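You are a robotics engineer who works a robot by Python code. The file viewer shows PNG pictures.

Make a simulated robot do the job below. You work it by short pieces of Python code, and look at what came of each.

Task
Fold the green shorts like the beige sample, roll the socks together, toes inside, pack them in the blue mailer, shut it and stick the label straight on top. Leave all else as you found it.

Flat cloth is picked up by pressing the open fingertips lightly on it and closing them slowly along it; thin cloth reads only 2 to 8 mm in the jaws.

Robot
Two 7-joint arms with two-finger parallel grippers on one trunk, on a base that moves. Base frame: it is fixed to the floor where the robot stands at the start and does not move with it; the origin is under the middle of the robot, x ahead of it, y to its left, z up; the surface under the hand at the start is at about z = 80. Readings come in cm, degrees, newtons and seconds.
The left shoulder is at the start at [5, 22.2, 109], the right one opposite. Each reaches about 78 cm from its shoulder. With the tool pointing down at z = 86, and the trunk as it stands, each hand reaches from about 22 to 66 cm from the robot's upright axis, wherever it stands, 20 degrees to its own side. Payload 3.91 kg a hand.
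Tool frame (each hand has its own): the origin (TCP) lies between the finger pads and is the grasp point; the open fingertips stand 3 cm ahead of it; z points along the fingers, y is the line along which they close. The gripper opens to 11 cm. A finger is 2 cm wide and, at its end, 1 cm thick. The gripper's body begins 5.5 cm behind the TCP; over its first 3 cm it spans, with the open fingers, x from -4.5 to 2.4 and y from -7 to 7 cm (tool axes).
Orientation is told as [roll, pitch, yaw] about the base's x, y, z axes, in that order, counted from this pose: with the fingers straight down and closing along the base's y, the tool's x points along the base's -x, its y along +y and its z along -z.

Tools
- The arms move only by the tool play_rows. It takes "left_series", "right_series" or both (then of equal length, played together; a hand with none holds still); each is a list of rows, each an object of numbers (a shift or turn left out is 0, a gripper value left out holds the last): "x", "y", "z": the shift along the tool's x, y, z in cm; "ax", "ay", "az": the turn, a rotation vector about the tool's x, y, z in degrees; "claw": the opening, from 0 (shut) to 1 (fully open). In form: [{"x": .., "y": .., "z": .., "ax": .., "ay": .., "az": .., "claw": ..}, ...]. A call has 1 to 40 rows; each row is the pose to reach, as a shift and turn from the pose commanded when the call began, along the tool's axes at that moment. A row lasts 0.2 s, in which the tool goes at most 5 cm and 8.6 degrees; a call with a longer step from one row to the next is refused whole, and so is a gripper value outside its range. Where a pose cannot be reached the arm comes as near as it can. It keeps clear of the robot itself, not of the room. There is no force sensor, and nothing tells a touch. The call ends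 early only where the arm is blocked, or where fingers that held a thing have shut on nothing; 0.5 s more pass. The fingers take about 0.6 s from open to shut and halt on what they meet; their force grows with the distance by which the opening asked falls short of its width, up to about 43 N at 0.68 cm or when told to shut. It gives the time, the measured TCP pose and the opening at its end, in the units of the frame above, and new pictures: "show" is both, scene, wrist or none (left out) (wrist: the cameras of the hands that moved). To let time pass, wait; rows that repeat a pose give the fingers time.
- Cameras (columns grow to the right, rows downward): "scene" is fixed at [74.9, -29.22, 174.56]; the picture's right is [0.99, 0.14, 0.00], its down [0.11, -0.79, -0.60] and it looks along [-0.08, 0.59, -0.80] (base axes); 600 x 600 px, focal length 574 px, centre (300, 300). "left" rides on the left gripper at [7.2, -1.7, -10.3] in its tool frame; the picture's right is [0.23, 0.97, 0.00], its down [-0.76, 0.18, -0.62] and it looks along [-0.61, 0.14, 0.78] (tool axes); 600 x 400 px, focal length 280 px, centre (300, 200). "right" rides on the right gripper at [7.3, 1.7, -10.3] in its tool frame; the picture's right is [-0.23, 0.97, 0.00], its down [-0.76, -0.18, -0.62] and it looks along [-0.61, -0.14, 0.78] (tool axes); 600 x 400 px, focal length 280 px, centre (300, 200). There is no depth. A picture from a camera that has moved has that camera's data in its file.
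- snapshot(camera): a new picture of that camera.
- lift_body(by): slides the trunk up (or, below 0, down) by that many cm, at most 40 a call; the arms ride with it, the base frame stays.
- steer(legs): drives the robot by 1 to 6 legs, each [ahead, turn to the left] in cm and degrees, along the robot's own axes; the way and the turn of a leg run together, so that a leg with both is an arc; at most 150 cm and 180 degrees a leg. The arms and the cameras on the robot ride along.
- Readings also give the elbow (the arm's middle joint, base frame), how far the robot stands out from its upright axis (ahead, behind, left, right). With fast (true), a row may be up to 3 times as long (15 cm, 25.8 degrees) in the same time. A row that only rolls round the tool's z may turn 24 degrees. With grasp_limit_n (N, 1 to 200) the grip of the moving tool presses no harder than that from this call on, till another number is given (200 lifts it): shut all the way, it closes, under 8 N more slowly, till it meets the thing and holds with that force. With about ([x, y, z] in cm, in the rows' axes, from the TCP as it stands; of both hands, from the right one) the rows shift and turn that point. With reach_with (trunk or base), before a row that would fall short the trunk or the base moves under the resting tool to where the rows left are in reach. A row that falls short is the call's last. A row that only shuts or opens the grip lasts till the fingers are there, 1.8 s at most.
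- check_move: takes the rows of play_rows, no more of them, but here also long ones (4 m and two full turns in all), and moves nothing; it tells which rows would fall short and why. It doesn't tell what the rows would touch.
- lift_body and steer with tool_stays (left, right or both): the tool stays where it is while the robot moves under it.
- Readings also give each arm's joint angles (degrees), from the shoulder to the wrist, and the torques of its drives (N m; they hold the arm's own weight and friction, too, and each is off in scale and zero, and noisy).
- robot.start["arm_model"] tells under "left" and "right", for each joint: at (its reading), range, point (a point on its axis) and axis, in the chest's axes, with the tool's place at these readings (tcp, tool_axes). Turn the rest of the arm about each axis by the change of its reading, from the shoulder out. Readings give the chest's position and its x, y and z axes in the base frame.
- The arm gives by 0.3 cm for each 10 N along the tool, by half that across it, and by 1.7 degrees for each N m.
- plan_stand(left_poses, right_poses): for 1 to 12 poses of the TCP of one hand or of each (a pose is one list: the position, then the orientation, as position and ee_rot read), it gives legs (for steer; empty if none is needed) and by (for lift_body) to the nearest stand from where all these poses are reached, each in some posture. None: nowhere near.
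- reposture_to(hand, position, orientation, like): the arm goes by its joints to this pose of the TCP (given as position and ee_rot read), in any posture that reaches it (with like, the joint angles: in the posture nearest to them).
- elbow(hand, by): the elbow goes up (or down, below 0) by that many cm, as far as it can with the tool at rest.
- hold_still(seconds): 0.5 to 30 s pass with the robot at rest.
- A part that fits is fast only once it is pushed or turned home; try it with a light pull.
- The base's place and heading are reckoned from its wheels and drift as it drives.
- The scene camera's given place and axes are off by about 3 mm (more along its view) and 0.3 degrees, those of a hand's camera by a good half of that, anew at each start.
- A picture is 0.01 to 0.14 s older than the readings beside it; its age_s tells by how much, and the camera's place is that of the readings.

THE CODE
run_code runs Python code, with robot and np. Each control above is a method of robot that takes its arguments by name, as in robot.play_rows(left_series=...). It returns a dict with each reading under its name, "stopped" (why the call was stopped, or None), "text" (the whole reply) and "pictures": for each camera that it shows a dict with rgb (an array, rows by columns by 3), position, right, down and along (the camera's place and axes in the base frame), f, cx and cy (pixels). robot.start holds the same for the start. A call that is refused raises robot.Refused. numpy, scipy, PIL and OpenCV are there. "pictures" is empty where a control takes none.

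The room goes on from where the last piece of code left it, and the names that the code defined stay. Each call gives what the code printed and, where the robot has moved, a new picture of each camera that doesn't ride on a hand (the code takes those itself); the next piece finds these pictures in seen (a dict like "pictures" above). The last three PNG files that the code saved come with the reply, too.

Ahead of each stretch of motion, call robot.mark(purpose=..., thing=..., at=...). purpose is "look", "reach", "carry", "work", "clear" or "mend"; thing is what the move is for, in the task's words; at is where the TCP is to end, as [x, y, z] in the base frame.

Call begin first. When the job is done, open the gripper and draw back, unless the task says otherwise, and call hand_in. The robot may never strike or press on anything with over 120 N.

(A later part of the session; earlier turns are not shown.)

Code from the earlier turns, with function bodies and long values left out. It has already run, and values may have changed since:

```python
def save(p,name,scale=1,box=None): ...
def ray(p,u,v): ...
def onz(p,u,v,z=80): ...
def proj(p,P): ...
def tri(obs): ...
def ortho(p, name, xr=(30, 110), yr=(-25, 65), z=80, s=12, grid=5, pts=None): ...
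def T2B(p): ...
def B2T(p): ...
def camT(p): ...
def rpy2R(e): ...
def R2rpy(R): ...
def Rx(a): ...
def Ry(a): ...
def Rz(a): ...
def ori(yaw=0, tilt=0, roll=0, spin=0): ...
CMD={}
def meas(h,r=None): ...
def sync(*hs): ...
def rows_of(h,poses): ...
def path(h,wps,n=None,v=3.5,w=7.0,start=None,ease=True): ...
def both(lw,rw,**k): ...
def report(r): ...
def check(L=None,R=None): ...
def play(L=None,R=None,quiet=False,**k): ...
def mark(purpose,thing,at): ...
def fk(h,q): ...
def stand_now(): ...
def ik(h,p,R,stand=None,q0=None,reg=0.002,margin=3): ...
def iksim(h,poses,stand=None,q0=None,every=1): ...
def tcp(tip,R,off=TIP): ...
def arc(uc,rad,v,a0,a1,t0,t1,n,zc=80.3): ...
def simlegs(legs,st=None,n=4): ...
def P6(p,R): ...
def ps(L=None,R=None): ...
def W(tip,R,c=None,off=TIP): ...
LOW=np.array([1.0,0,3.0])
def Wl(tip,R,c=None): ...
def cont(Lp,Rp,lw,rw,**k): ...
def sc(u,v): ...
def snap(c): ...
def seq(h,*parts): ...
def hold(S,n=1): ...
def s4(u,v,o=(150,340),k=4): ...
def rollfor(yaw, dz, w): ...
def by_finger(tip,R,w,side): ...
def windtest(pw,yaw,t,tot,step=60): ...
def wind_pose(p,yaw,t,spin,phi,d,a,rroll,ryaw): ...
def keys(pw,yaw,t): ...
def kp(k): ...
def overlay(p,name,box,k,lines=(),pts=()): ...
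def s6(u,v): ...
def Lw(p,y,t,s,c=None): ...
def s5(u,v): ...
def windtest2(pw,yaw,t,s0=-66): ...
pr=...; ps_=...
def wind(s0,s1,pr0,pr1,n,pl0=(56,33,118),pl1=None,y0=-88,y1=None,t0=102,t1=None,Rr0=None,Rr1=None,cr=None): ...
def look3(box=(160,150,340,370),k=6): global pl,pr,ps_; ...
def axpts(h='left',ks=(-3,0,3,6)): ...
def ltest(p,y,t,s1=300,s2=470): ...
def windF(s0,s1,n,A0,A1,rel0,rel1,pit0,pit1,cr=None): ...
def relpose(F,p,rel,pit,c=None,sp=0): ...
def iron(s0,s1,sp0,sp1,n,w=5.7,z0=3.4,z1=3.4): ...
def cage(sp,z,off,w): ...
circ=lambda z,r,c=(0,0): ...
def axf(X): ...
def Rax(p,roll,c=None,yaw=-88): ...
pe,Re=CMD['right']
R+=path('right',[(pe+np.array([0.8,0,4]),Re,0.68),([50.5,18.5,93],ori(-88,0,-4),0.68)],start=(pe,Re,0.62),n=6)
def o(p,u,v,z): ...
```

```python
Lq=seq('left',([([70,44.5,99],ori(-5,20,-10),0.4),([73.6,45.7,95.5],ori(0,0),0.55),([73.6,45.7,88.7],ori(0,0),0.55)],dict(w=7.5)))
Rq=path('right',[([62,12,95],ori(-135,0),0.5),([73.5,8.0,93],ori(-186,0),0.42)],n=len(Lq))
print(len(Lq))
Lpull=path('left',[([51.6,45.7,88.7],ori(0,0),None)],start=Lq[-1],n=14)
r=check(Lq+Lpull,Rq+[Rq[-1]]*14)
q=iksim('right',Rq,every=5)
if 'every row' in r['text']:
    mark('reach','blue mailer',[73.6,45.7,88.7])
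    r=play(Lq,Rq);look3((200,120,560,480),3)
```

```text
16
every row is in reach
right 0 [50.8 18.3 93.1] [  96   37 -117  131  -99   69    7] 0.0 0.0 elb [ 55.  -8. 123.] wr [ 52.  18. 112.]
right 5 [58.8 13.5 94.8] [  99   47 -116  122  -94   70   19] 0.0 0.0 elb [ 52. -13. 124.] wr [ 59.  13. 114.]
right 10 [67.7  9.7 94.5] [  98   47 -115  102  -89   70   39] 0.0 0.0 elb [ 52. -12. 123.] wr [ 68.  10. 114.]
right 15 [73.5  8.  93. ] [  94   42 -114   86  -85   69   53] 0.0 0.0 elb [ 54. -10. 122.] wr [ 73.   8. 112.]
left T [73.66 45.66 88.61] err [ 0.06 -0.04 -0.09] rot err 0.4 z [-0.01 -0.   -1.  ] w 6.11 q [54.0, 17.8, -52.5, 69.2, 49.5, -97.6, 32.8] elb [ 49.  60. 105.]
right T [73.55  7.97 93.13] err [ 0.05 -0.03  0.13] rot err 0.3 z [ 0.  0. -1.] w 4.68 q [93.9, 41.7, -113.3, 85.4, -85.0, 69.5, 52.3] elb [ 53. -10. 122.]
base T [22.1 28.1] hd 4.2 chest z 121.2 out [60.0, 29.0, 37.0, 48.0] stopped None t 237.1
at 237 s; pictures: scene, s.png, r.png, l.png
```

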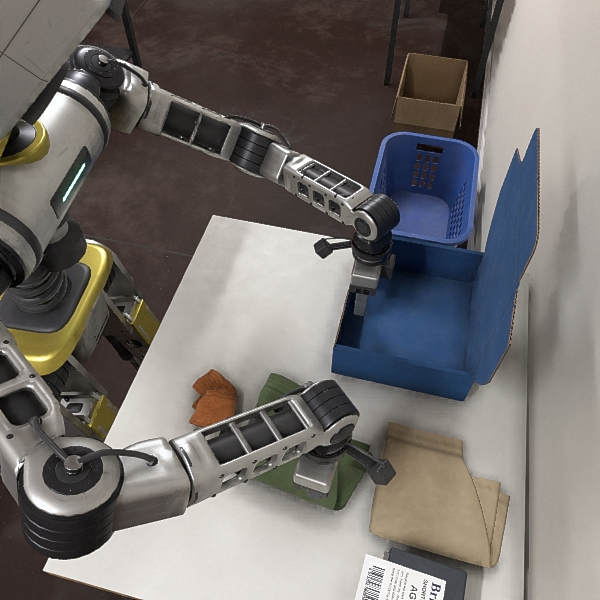

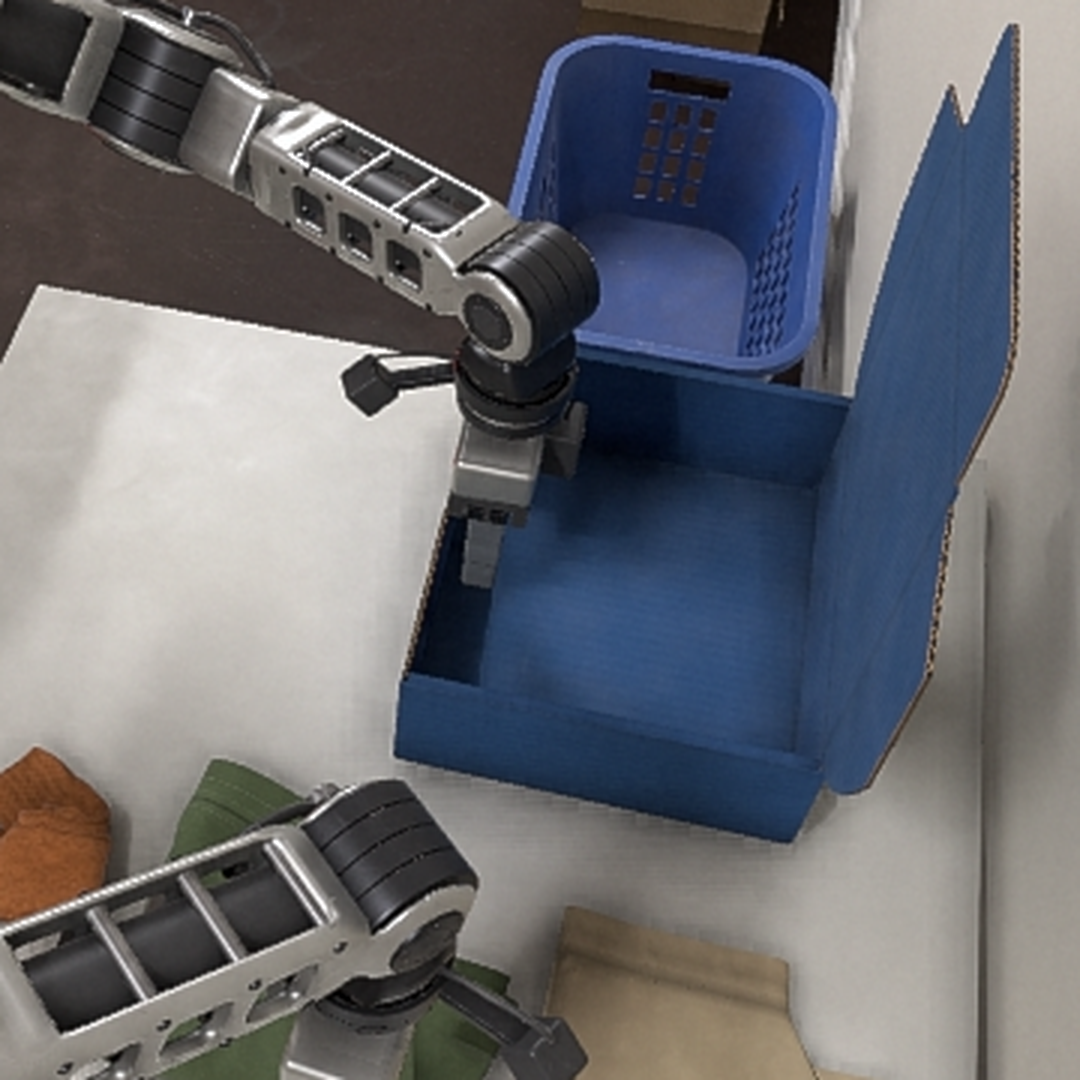

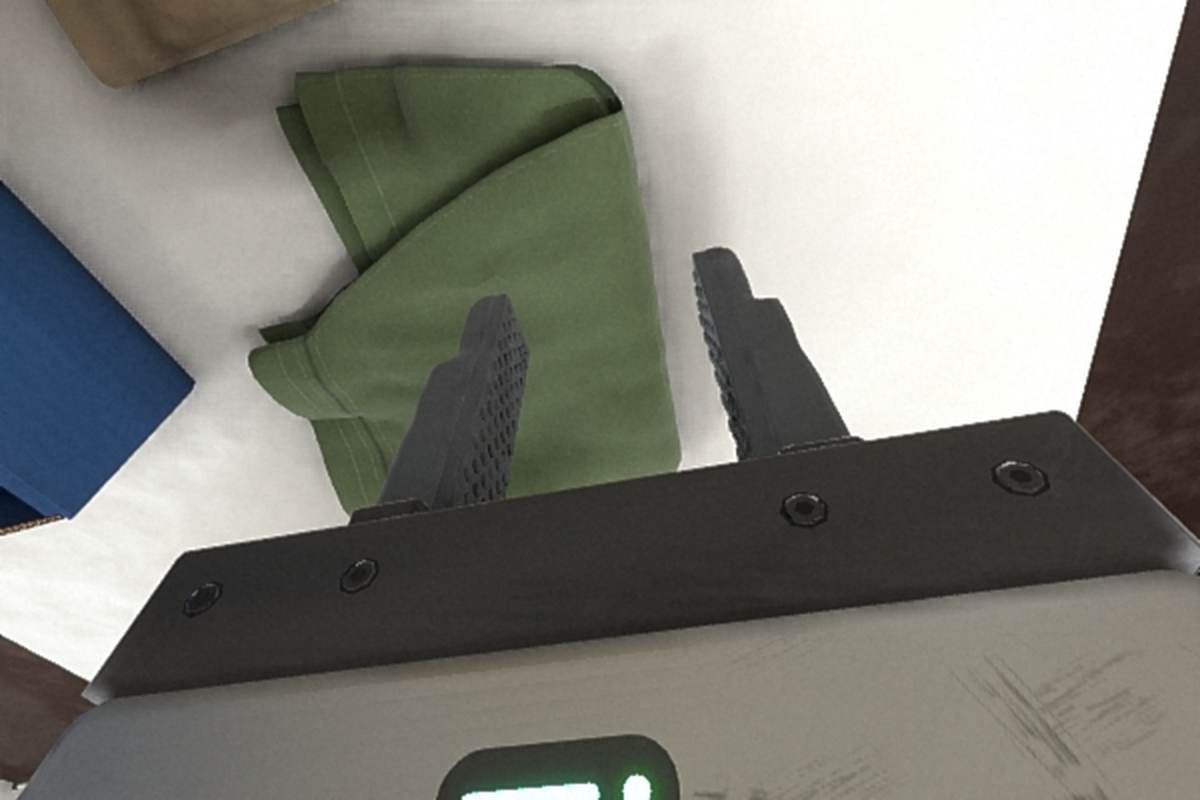

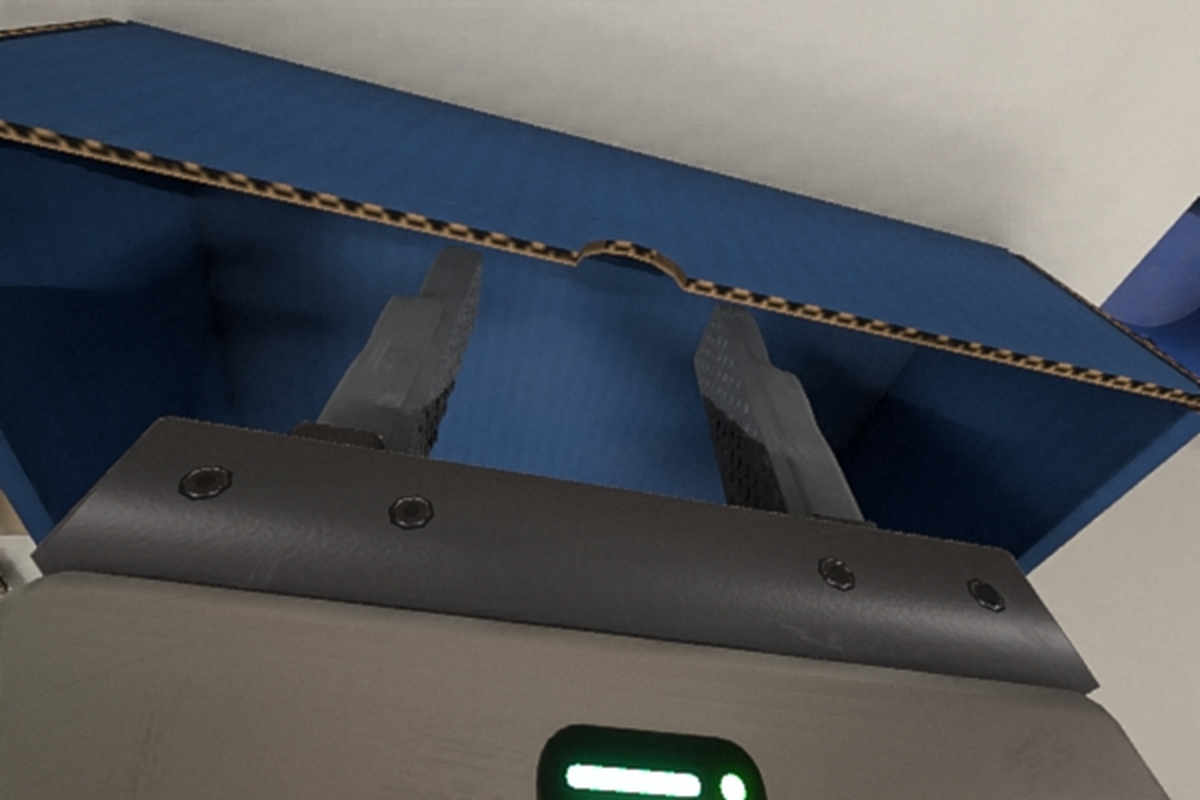

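```python
pr_sh=pr
mark('carry','blue mailer',[51.8,45.7,88.7])
Lpull=path('left',[([51.8,45.7,88.7],ori(0,0),None)],n=14)
r=play(Lpull,None);look3((120,100,480,460),3)
ortho(ps_,'b.png',(42,88),(22,68),89.3,22)
```

```text
left T [51.82 45.7  88.73] err [ 0.02 -0.    0.03] rot err 0.3 z [-0.01 -0.   -1.  ] w 6.11 q [32.2, 41.5, -55.5, 126.2, 51.6, -104.3, 62.4] elb [ 37.  70. 102.]
right T [73.54  7.98 93.13] err [ 0.04 -0.02  0.13] rot err 0.4 z [ 0.  0. -1.] w 4.68 q [94.1, 41.7, -113.3, 85.6, -85.0, 69.7, 52.3] elb [ 53. -10. 122.]
base T [22.1 28.1] hd 4.2 chest z 121.04 out [59.0, 29.0, 48.0, 48.0] stopped None t 240.2
at 240 s; pictures: scene, r.png, l.png, b.png
```

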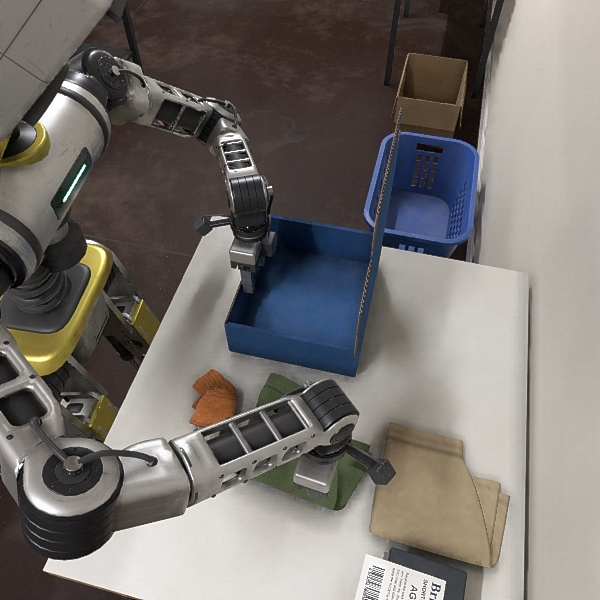

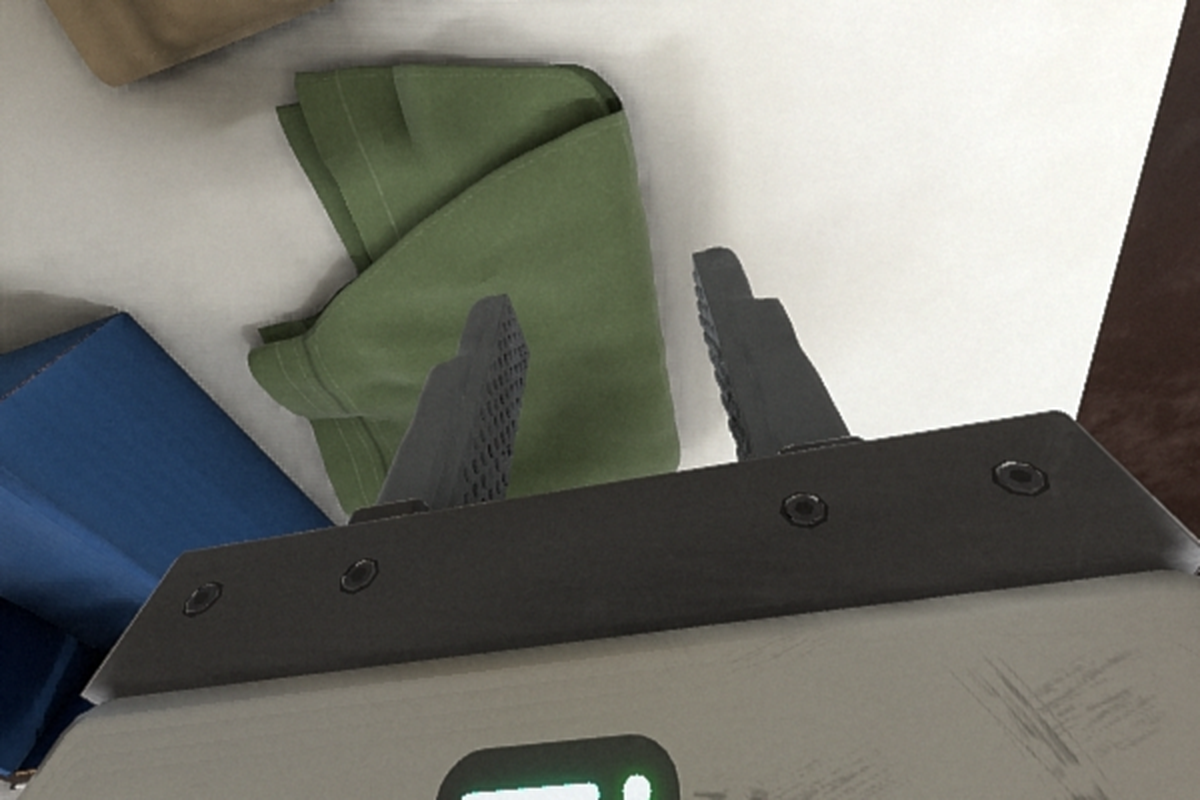

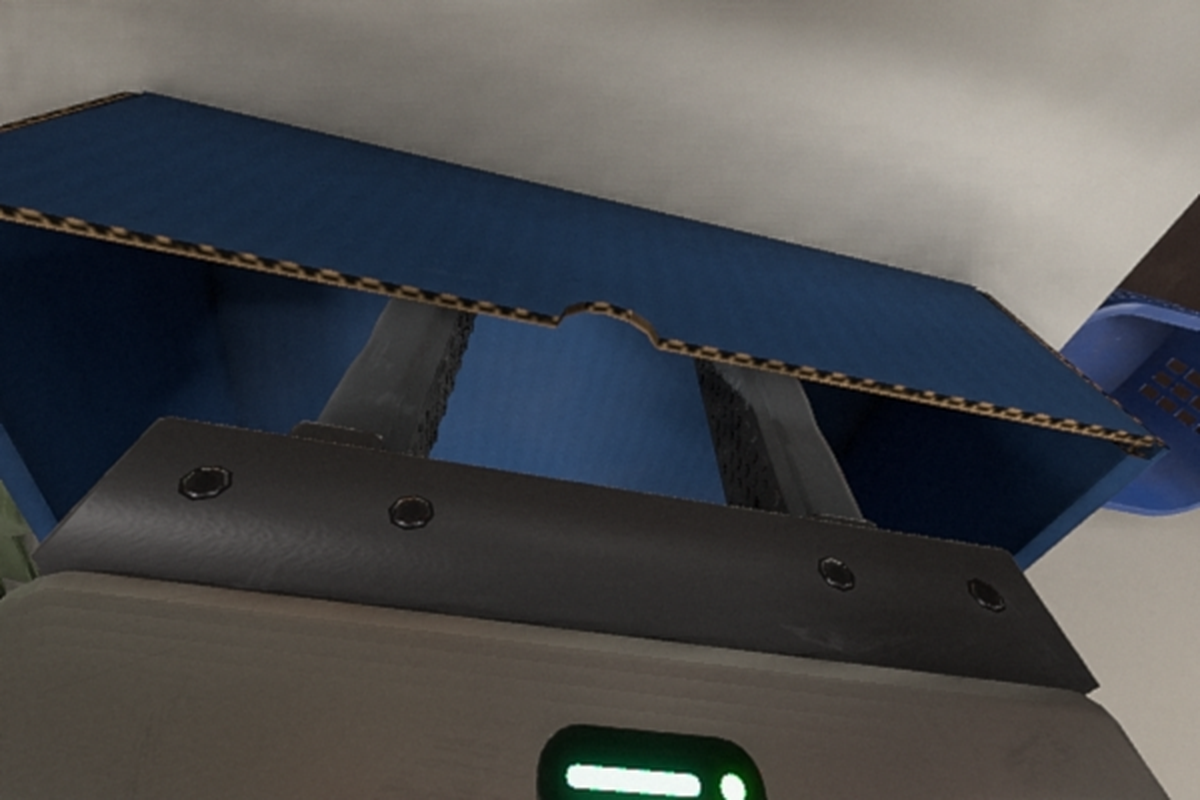

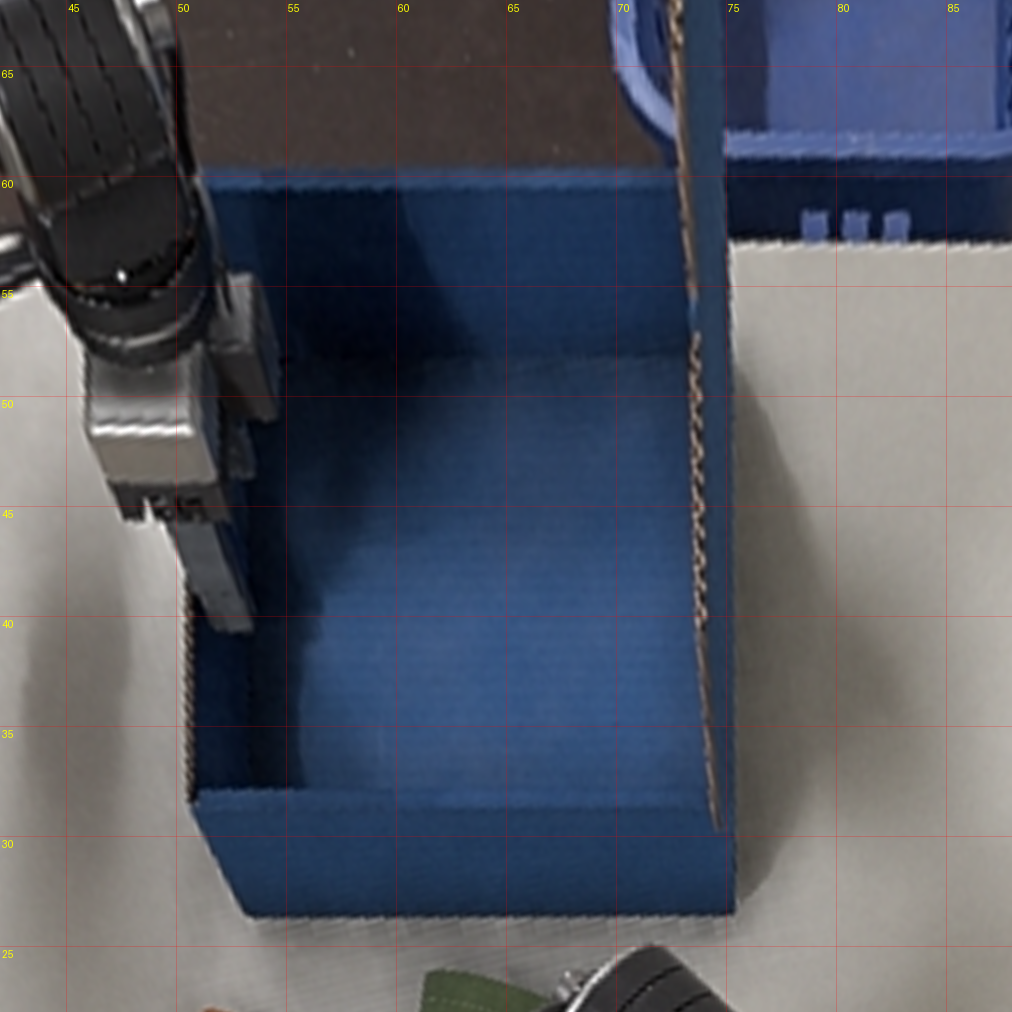

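```python
def onu(p,u,v,U):
    o,d=ray(p,u,v);return o+d*(U-o[0])/d[0]
for nm,(x,y) in dict(flapL=(1017,25),notchL=(962,125),wingLtip=(951,88),wL2=(905,205),wL3=(870,320),hingeL=(853,400),flapR=(1016,355),notchR=(957,490),wR1=(950,515),wR2=(932,675),wR3=(868,785),wR4=(840,793),hingeR=(822,768)).items():
    print(nm,[np.round(onu(ps_,200+x/3,120+y/3,U),1) for U in (94.7,95.1)])
ortho(pr_sh,'a.png',(54,86),(0,30),81,32)
save(ps_,'s.png',5,(320,90,440,390))
```

```text
flapL [array([ 94.7,  54.2, 122.8]), array([ 95.1,  56.1, 121.6])]
notchL [array([ 94.7,  57.7, 113.9]), array([ 95.1,  59.5, 112.5])]
wingLtip [array([ 94.7,  63.9, 111.6]), array([ 95.1,  66. , 110.1])]
wL2 [array([ 94.7,  64.6, 102.2]), array([ 95.1,  66.7, 100.4])]
wL3 [array([94.7, 62.2, 94.5]), array([95.1, 64.2, 92.6])]
hingeL [array([94.7, 58.3, 91. ]), array([95.1, 60.2, 89. ])]
flapR [array([ 94.7,  32.1, 122.6]), array([ 95.1,  33.4, 121.3])]
notchR [array([ 94.7,  31.3, 114.7]), array([ 95.1,  32.5, 113.3])]
wR1 [array([ 94.7,  30.6, 113.7]), array([ 95.1,  31.8, 112.2])]
wR2 [array([ 94.7,  23.2, 111.6]), array([ 95.1,  24.3, 110.1])]
wR3 [array([ 94.7,  23.7, 101.1]), array([95.1, 24.8, 99.3])]
wR4 [array([94.7, 26.6, 95. ]), array([95.1, 27.8, 93.1])]
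hingeR [array([94.7, 31.1, 90. ]), array([95.1, 32.3, 88. ])]
at 240 s; pictures: a.png, s.png
```

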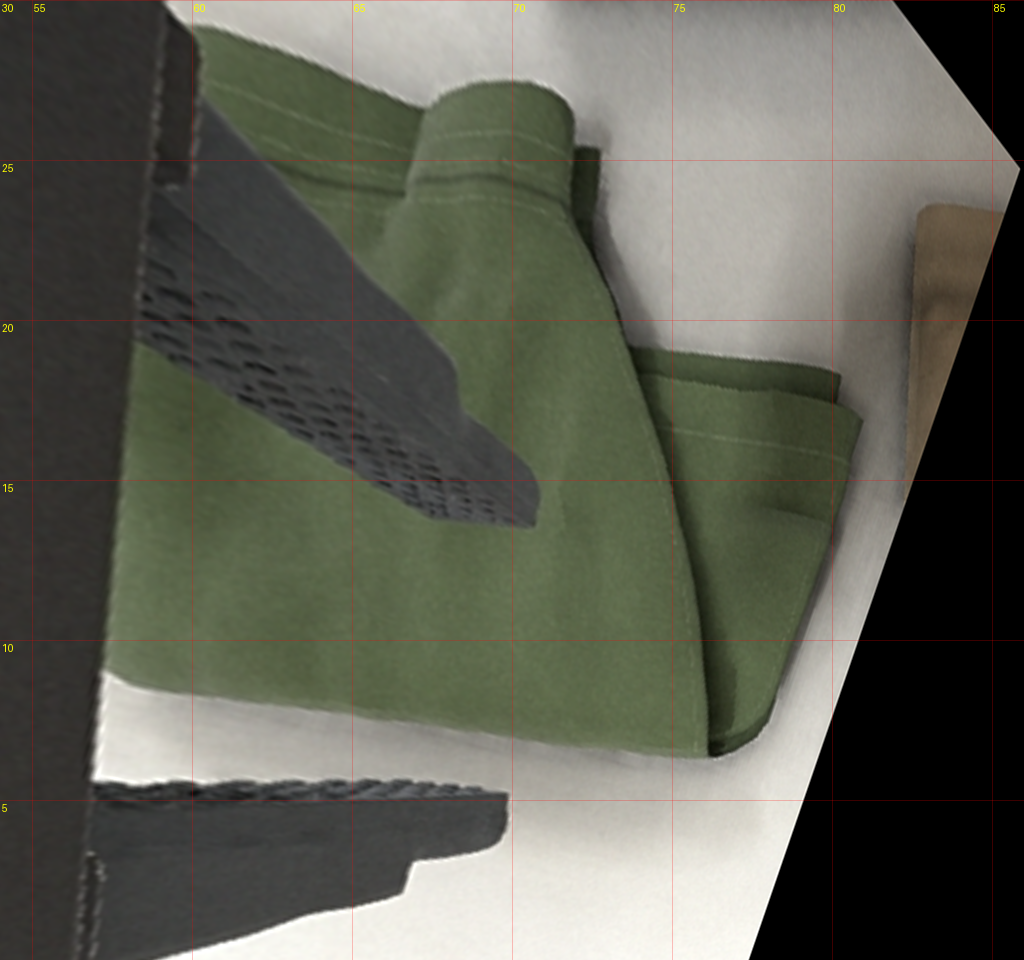

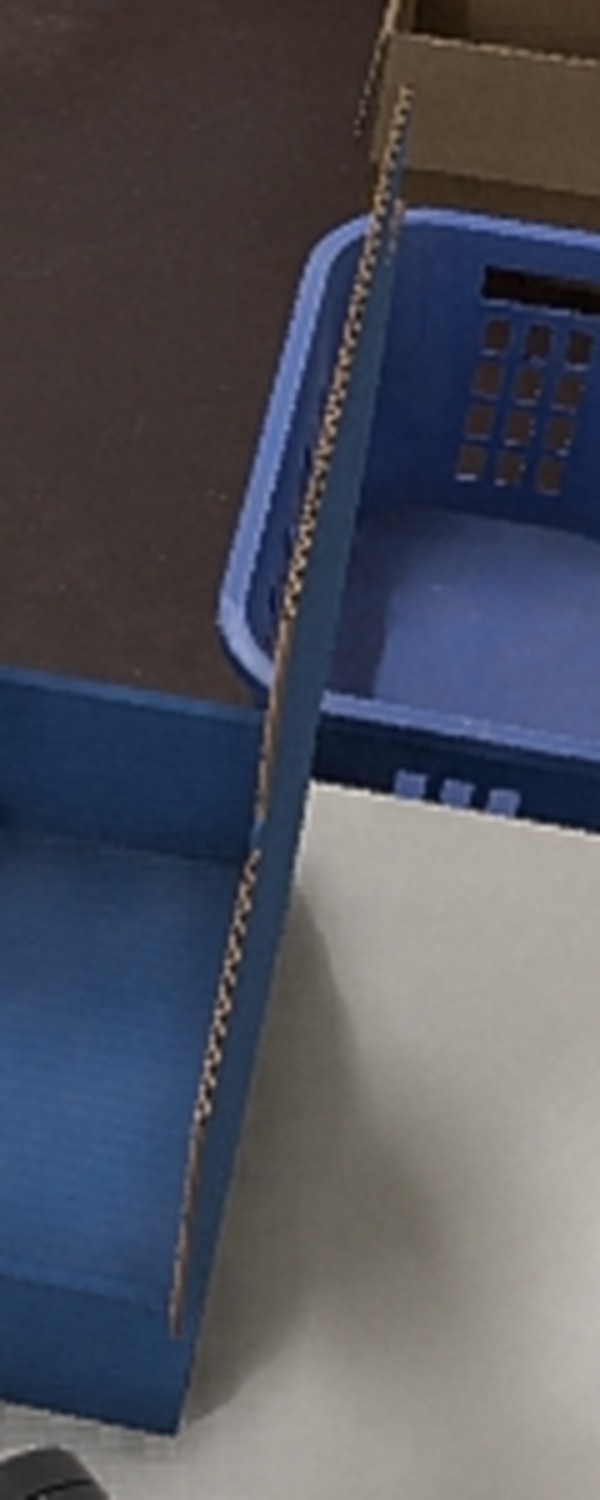

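```python
RLs=ori(-7,6,5);RRs=ori(173,4,-5)
tl=np.array([60.8,10.0,80.55]);tr=np.array([73.9,8.35,80.55])
def Wt(t,Rm,c,dz=0,dv=0): return W(np.array(t)+np.array([0,dv,dz]),Rm,c,LOW)
tl=tl+np.array([-0.99,0.12,0]);tr=tr+np.array([0.99,-0.12,0])
op=5.0/11
Lp=seq('left',([([53,45,95.5],ori(0,0),0.5),([56.5,27,96.5],ori(-4,5,2),op),Wt(tl,RLs,op,4.5,0.3)],{}),([Wt(tl,RLs,op)],dict(n=5)))
Rp=[(CMD['right'][0],CMD['right'][1],None)]*(len(Lp)-9)+path('right',[Wt(tr,RRs,op,3),Wt(tr,RRs,op)],n=9)
Lc=[Wt(tl,RLs,op*(1-k/8)) for k in range(1,9)];Rc=[Wt(tr,RRs,op*(1-k/8)) for k in range(1,9)]
print(len(Lp));r=check(Lp+Lc,Rp+Rc)
q=iksim('left',Lp,every=5)
print(Lp[-1][0],Rp[-1][0])
```

```text
21
left hand would fall short: row 14, 15, 16, 17, 18, 19, 20, 21, 22, 23, 24, 25, 26, 27, 28, 29 (row 14: joint 2 at its end (1 is at the shoulder); short by 0.4 cm and 0.0 degrees; no clear posture reaches the last pose from here; it does with the tool turned by [-15.0, 3.0, -2.0] degrees about the base axes; with reach_with the robot looks for a place from which the rows are in reach)
left 0 [51.9 45.7 89.4] [  33   41  -55  127   52 -105   63] 0.0 0.0 elb [ 38.  70. 102.] wr [ 52.  46. 108.]
left 5 [54.6 38.7 96.2] [  53   28  -64  123   62 -112   76] 0.0 0.0 elb [ 47.  65. 105.] wr [ 54.  38. 115.]
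left 10 [58.  20.2 94.9] [  61   -7  -76   90   54 -107   78] 0.0 0.0 elb [ 52.  47. 107.] wr [ 56.  19. 114.]
left 13 [60.  11.9 89.6] [ 67 -20 -90  65  60 -89  75] 0.91 2.5 elb [ 51.  40. 110.] wr [ 58.  12. 109.]
left 14 [60.3 10.5 88.5] [ 65 -20 -90  64  58 -86  74] 1.72 4.7 elb [ 51.  40. 109.] wr [ 57.  12. 107.]
left 15 [60.5 10.1 88.1] [ 64 -20 -90  64  57 -85  74] 2.0 5.4 elb [ 51.  40. 109.] wr [ 57.  12. 107.]
left 16 [60.5 10.  87.6] [ 63 -20 -90  64  56 -85  73] 2.04 5.5 elb [ 51.  40. 109.] wr [ 57.  12. 107.]
left 17 [60.5 10.  86.4] [ 62 -20 -90  63  54 -84  73] 2.13 5.7 elb [ 50.  40. 108.] wr [ 57.  12. 105.]
left 18 [60.5  9.9 85.3] [ 60 -20 -90  62  53 -83  72] 2.23 6.0 elb [ 50.  40. 107.] wr [ 57.  13. 104.]
left 19 [60.5  9.8 84.2] [ 58 -20 -90  61  51 -82  72] 2.34 6.3 elb [ 49.  40. 107.] wr [ 57.  13. 103.]
left 20 [60.5  9.8 83.6] [ 58 -20 -90  60  50 -81  71] 2.4 6.4 elb [ 49.  40. 106.] wr [ 57.  13. 103.]
[60.45518046  9.777351   83.62674078] [74.07492596  8.06664771 83.60106053]
at 240 s; pictures: scene
```

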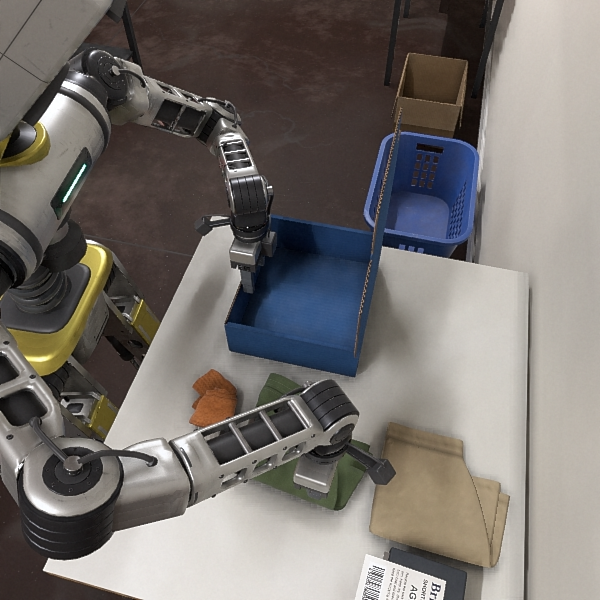

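```python
for yaw,tilt,roll in [(-20,20,0),(-25,20,0),(-25,25,0),(-30,20,0),(-35,20,0),(-40,18,0),(-30,25,0),(-20,30,0),(-25,15,-5),(-45,20,0)]:
    Rm=ori(yaw,tilt,roll);w_=W([60.3,10.3,80.55],Rm,None,LOW)
    q,e1,e2,pts=ik('left',w_[0],Rm,q0=[60,-10,-85,65,55,-85,75],margin=1)
    Lt=path('left',[([53,45,95.5],ori(0,0),0.5),([56.5,27,96.5],ori(yaw/2,tilt/2,0),op),(w_[0]+[0,0,4],Rm,op),w_])
    t=robot.check_move(left_series=rows_of('left',Lt))['text']
    print(yaw,tilt,roll,np.round(q),e1,e2,t[:110])
```

```text
-20 20 0 [ 59. -19. -97.  65.  43. -74.  68.] 0.0 0.0 every row is in reach
-25 20 0 [ 59. -18. -97.  66.  44. -72.  63.] 0.0 0.0 every row is in reach
-25 25 0 [ 59. -16. -99.  71.  38. -71.  69.] 0.0 0.0 every row is in reach
-30 20 0 [ 59. -17. -97.  67.  45. -70.  58.] 0.0 0.0 every row is in reach
-35 20 0 [ 60. -16. -97.  68.  46. -69.  53.] 0.0 0.0 every row is in reach
-40 18 0 [ 60. -17. -96.  66.  50. -68.  46.] 0.0 0.0 every row is in reach
-30 25 0 [ 59. -15. -99.  72.  39. -69.  64.] 0.0 0.0 every row is in reach
-20 30 0 [  58.  -16. -101.   73.   31.  -73.   78.] 0.0 0.0 every row is in reach
-25 15 -5 [ 58. -17. -93.  64.  50. -71.  56.] 0.0 0.0 every row is in reach
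-45 20 0 [ 60. -15. -97.  69.  49. -66.  42.] 0.0 0.0 every row is in reach
at 240 s; pictures: scene
```

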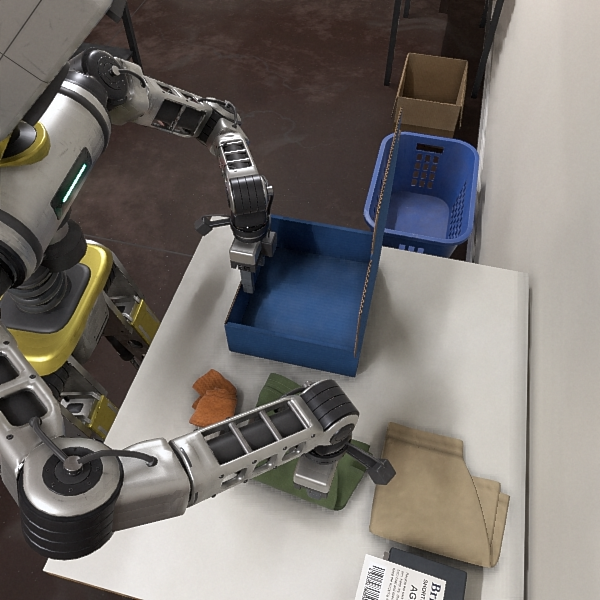

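```python
RLs=ori(-20,20,0)
tl=np.array([60.5,10.2,80.45])
Lp=seq('left',([([53,45,95.5],ori(0,0),0.5),([56.5,27,96.5],ori(-10,10,0),op),Wt(tl,RLs,op,4.5,0.3)],{}),([Wt(tl,RLs,op)],dict(n=5)))
Rp=[(CMD['right'][0],CMD['right'][1],None)]*(len(Lp)-9)+path('right',[Wt(tr,RRs,op,3),Wt(tr,RRs,op)],n=9)
Lc=[Wt(tl,RLs,op*(1-k/8)) for k in range(1,9)];Rc=[Wt(tr,RRs,op*(1-k/8)) for k in range(1,9)]
print(len(Lp));r=check(Lp+Lc,Rp+Rc)
if 'every row' in r['text']:
    mark('reach','green shorts',Lp[-1][0])
    r=play(Lp,Rp);look3((170,330,410,570),4)
```

```text
21
every row is in reach
left T [60.44 10.19 83.81] err [ 0.02 -0.04  0.2 ] rot err 0.2 z [ 0.32 -0.12 -0.94] w 5.12 q [58.7, -19.9, -96.7, 64.1, 43.0, -73.3, 67.4] elb [ 49.  40. 107.]
right T [74.12  8.14 83.78] err [0.05 0.08 0.18] rot err 0.4 z [-0.05  0.09 -0.99] w 5.0 q [80.4, 36.8, -111.7, 71.0, -81.6, 60.8, 43.4] elb [ 54.  -8. 116.]
base T [22.1 28.1] hd 4.2 chest z 121.18 out [60.0, 29.0, 29.0, 46.0] stopped None t 244.9
at 245 s; pictures: scene, s.png, r.png, l.png
```

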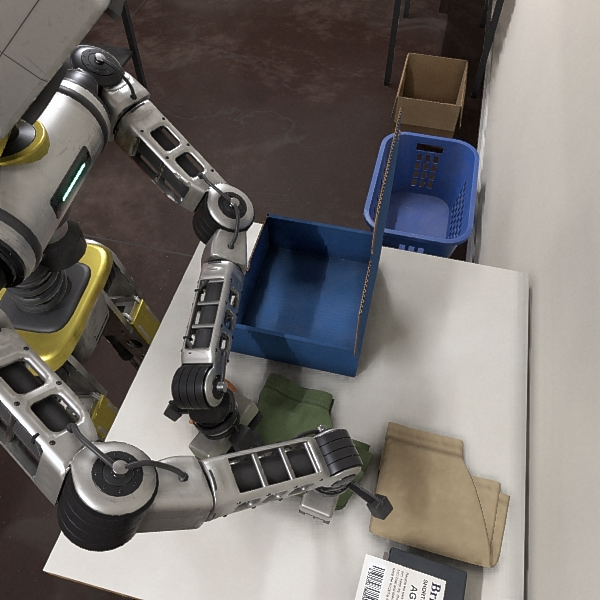

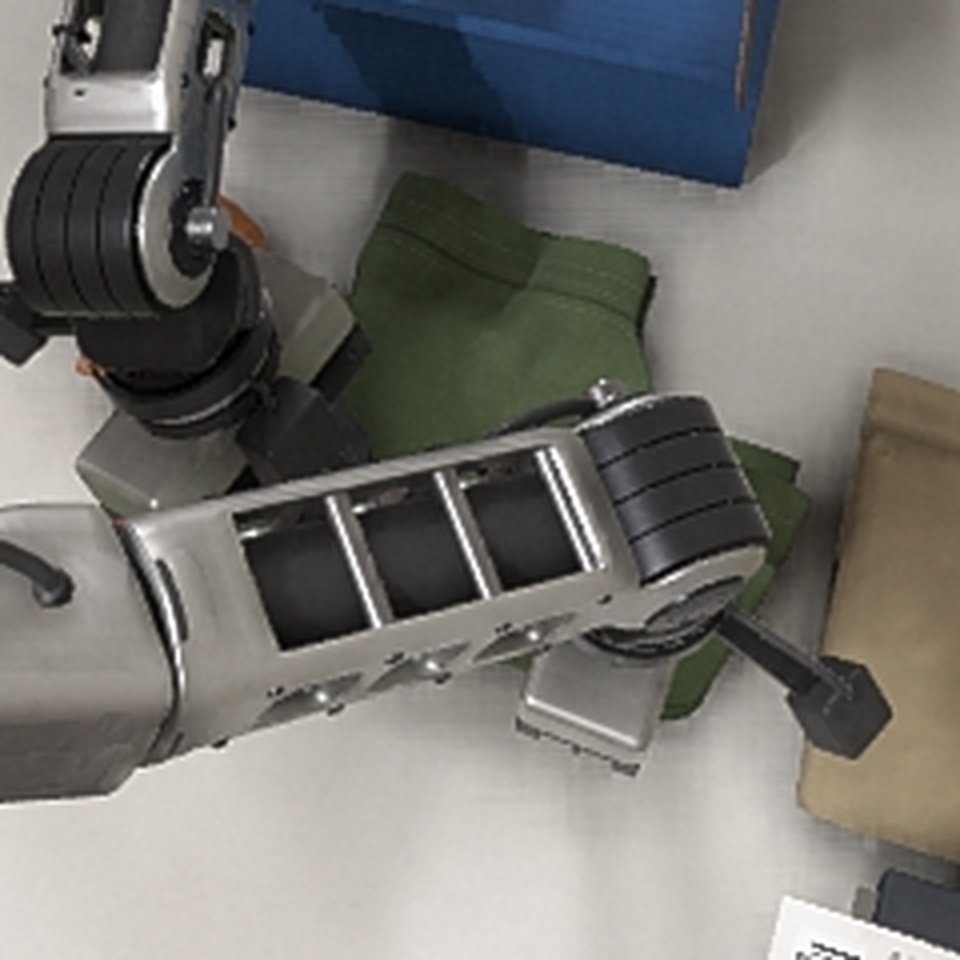

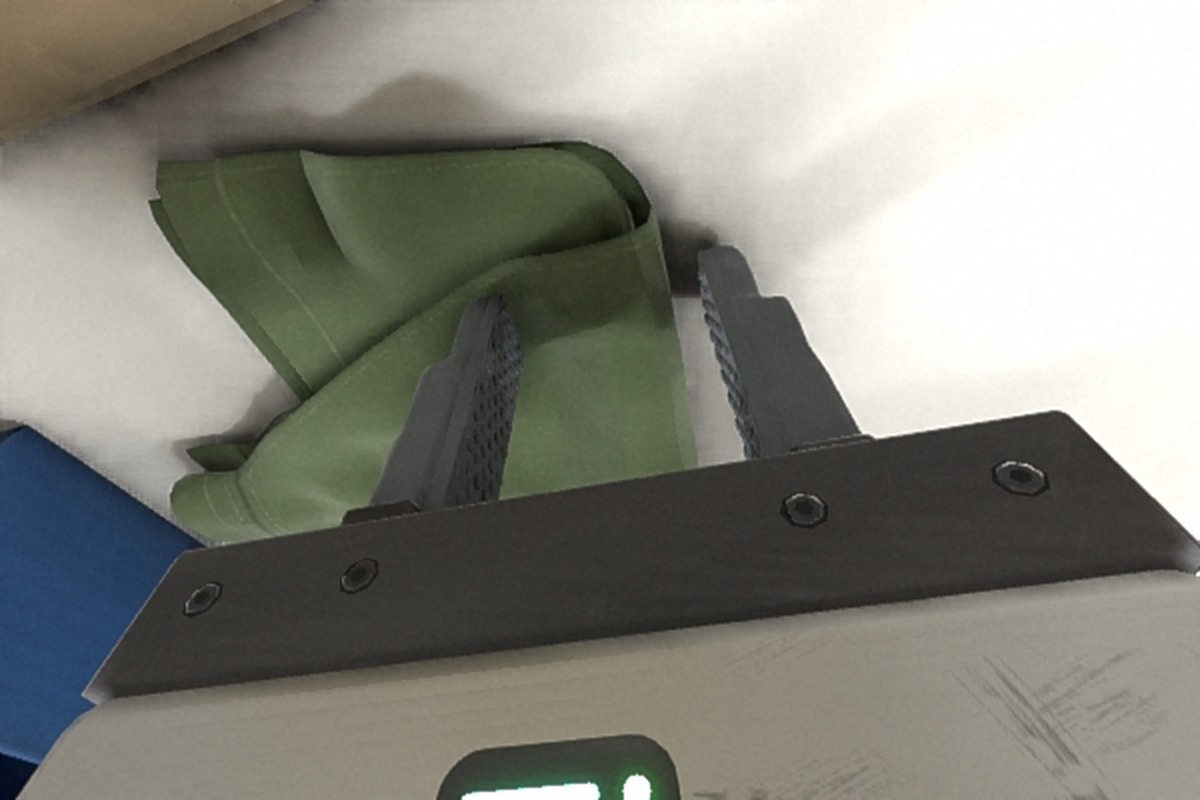

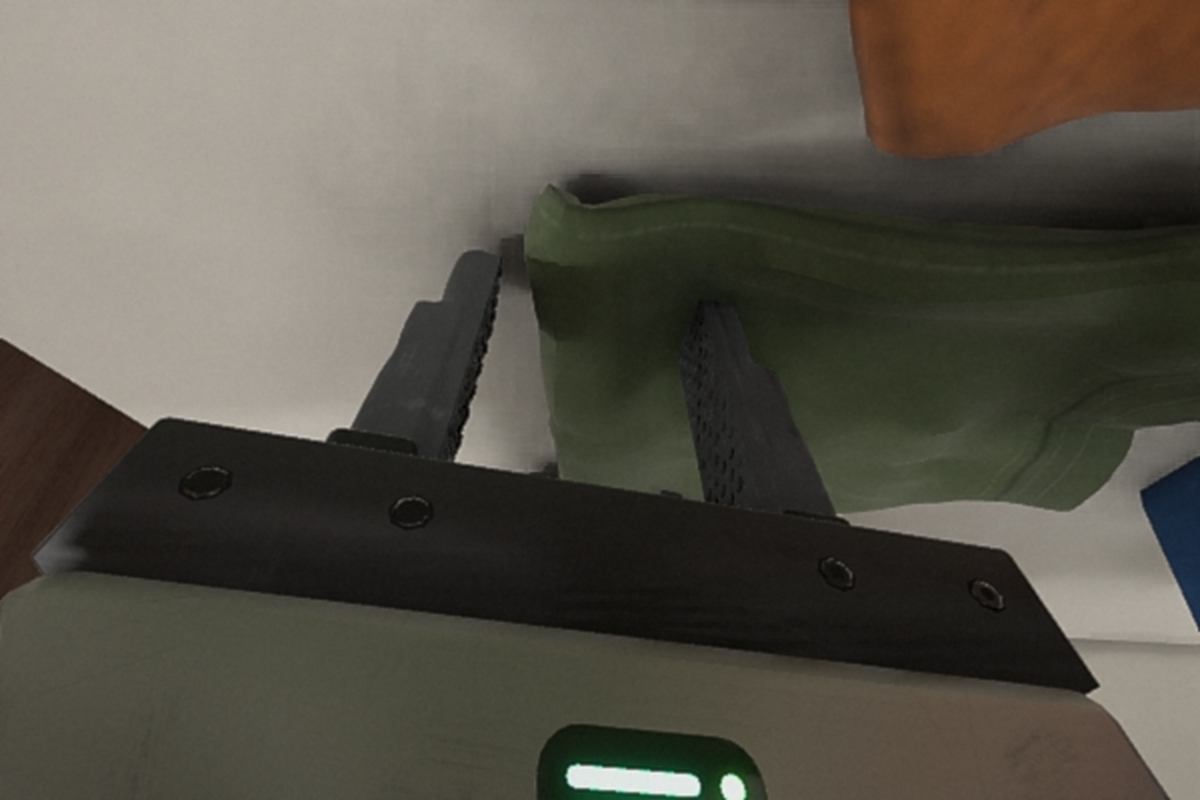

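```python
r=play(Lc,Rc);look3((170,330,410,570),4)
```

```text
left T [60.46 10.13 83.87] err [ 0.04 -0.1   0.26] rot err 0.3 z [ 0.32 -0.12 -0.94] w 0.8 q [58.6, -19.8, -96.5, 64.2, 42.8, -73.2, 67.3] elb [ 49.  40. 107.]
right T [74.06  8.09 83.9 ] err [-0.01  0.02  0.3 ] rot err 0.3 z [-0.05  0.1  -0.99] w 0.86 q [80.4, 37.2, -111.5, 71.2, -81.4, 60.9, 43.0] elb [ 54.  -8. 116.]
base T [22.1 28.1] hd 4.2 chest z 121.17 out [60.0, 29.0, 29.0, 46.0] stopped None t 257.2
at 257 s; pictures: scene, s.png, r.png, l.png
```

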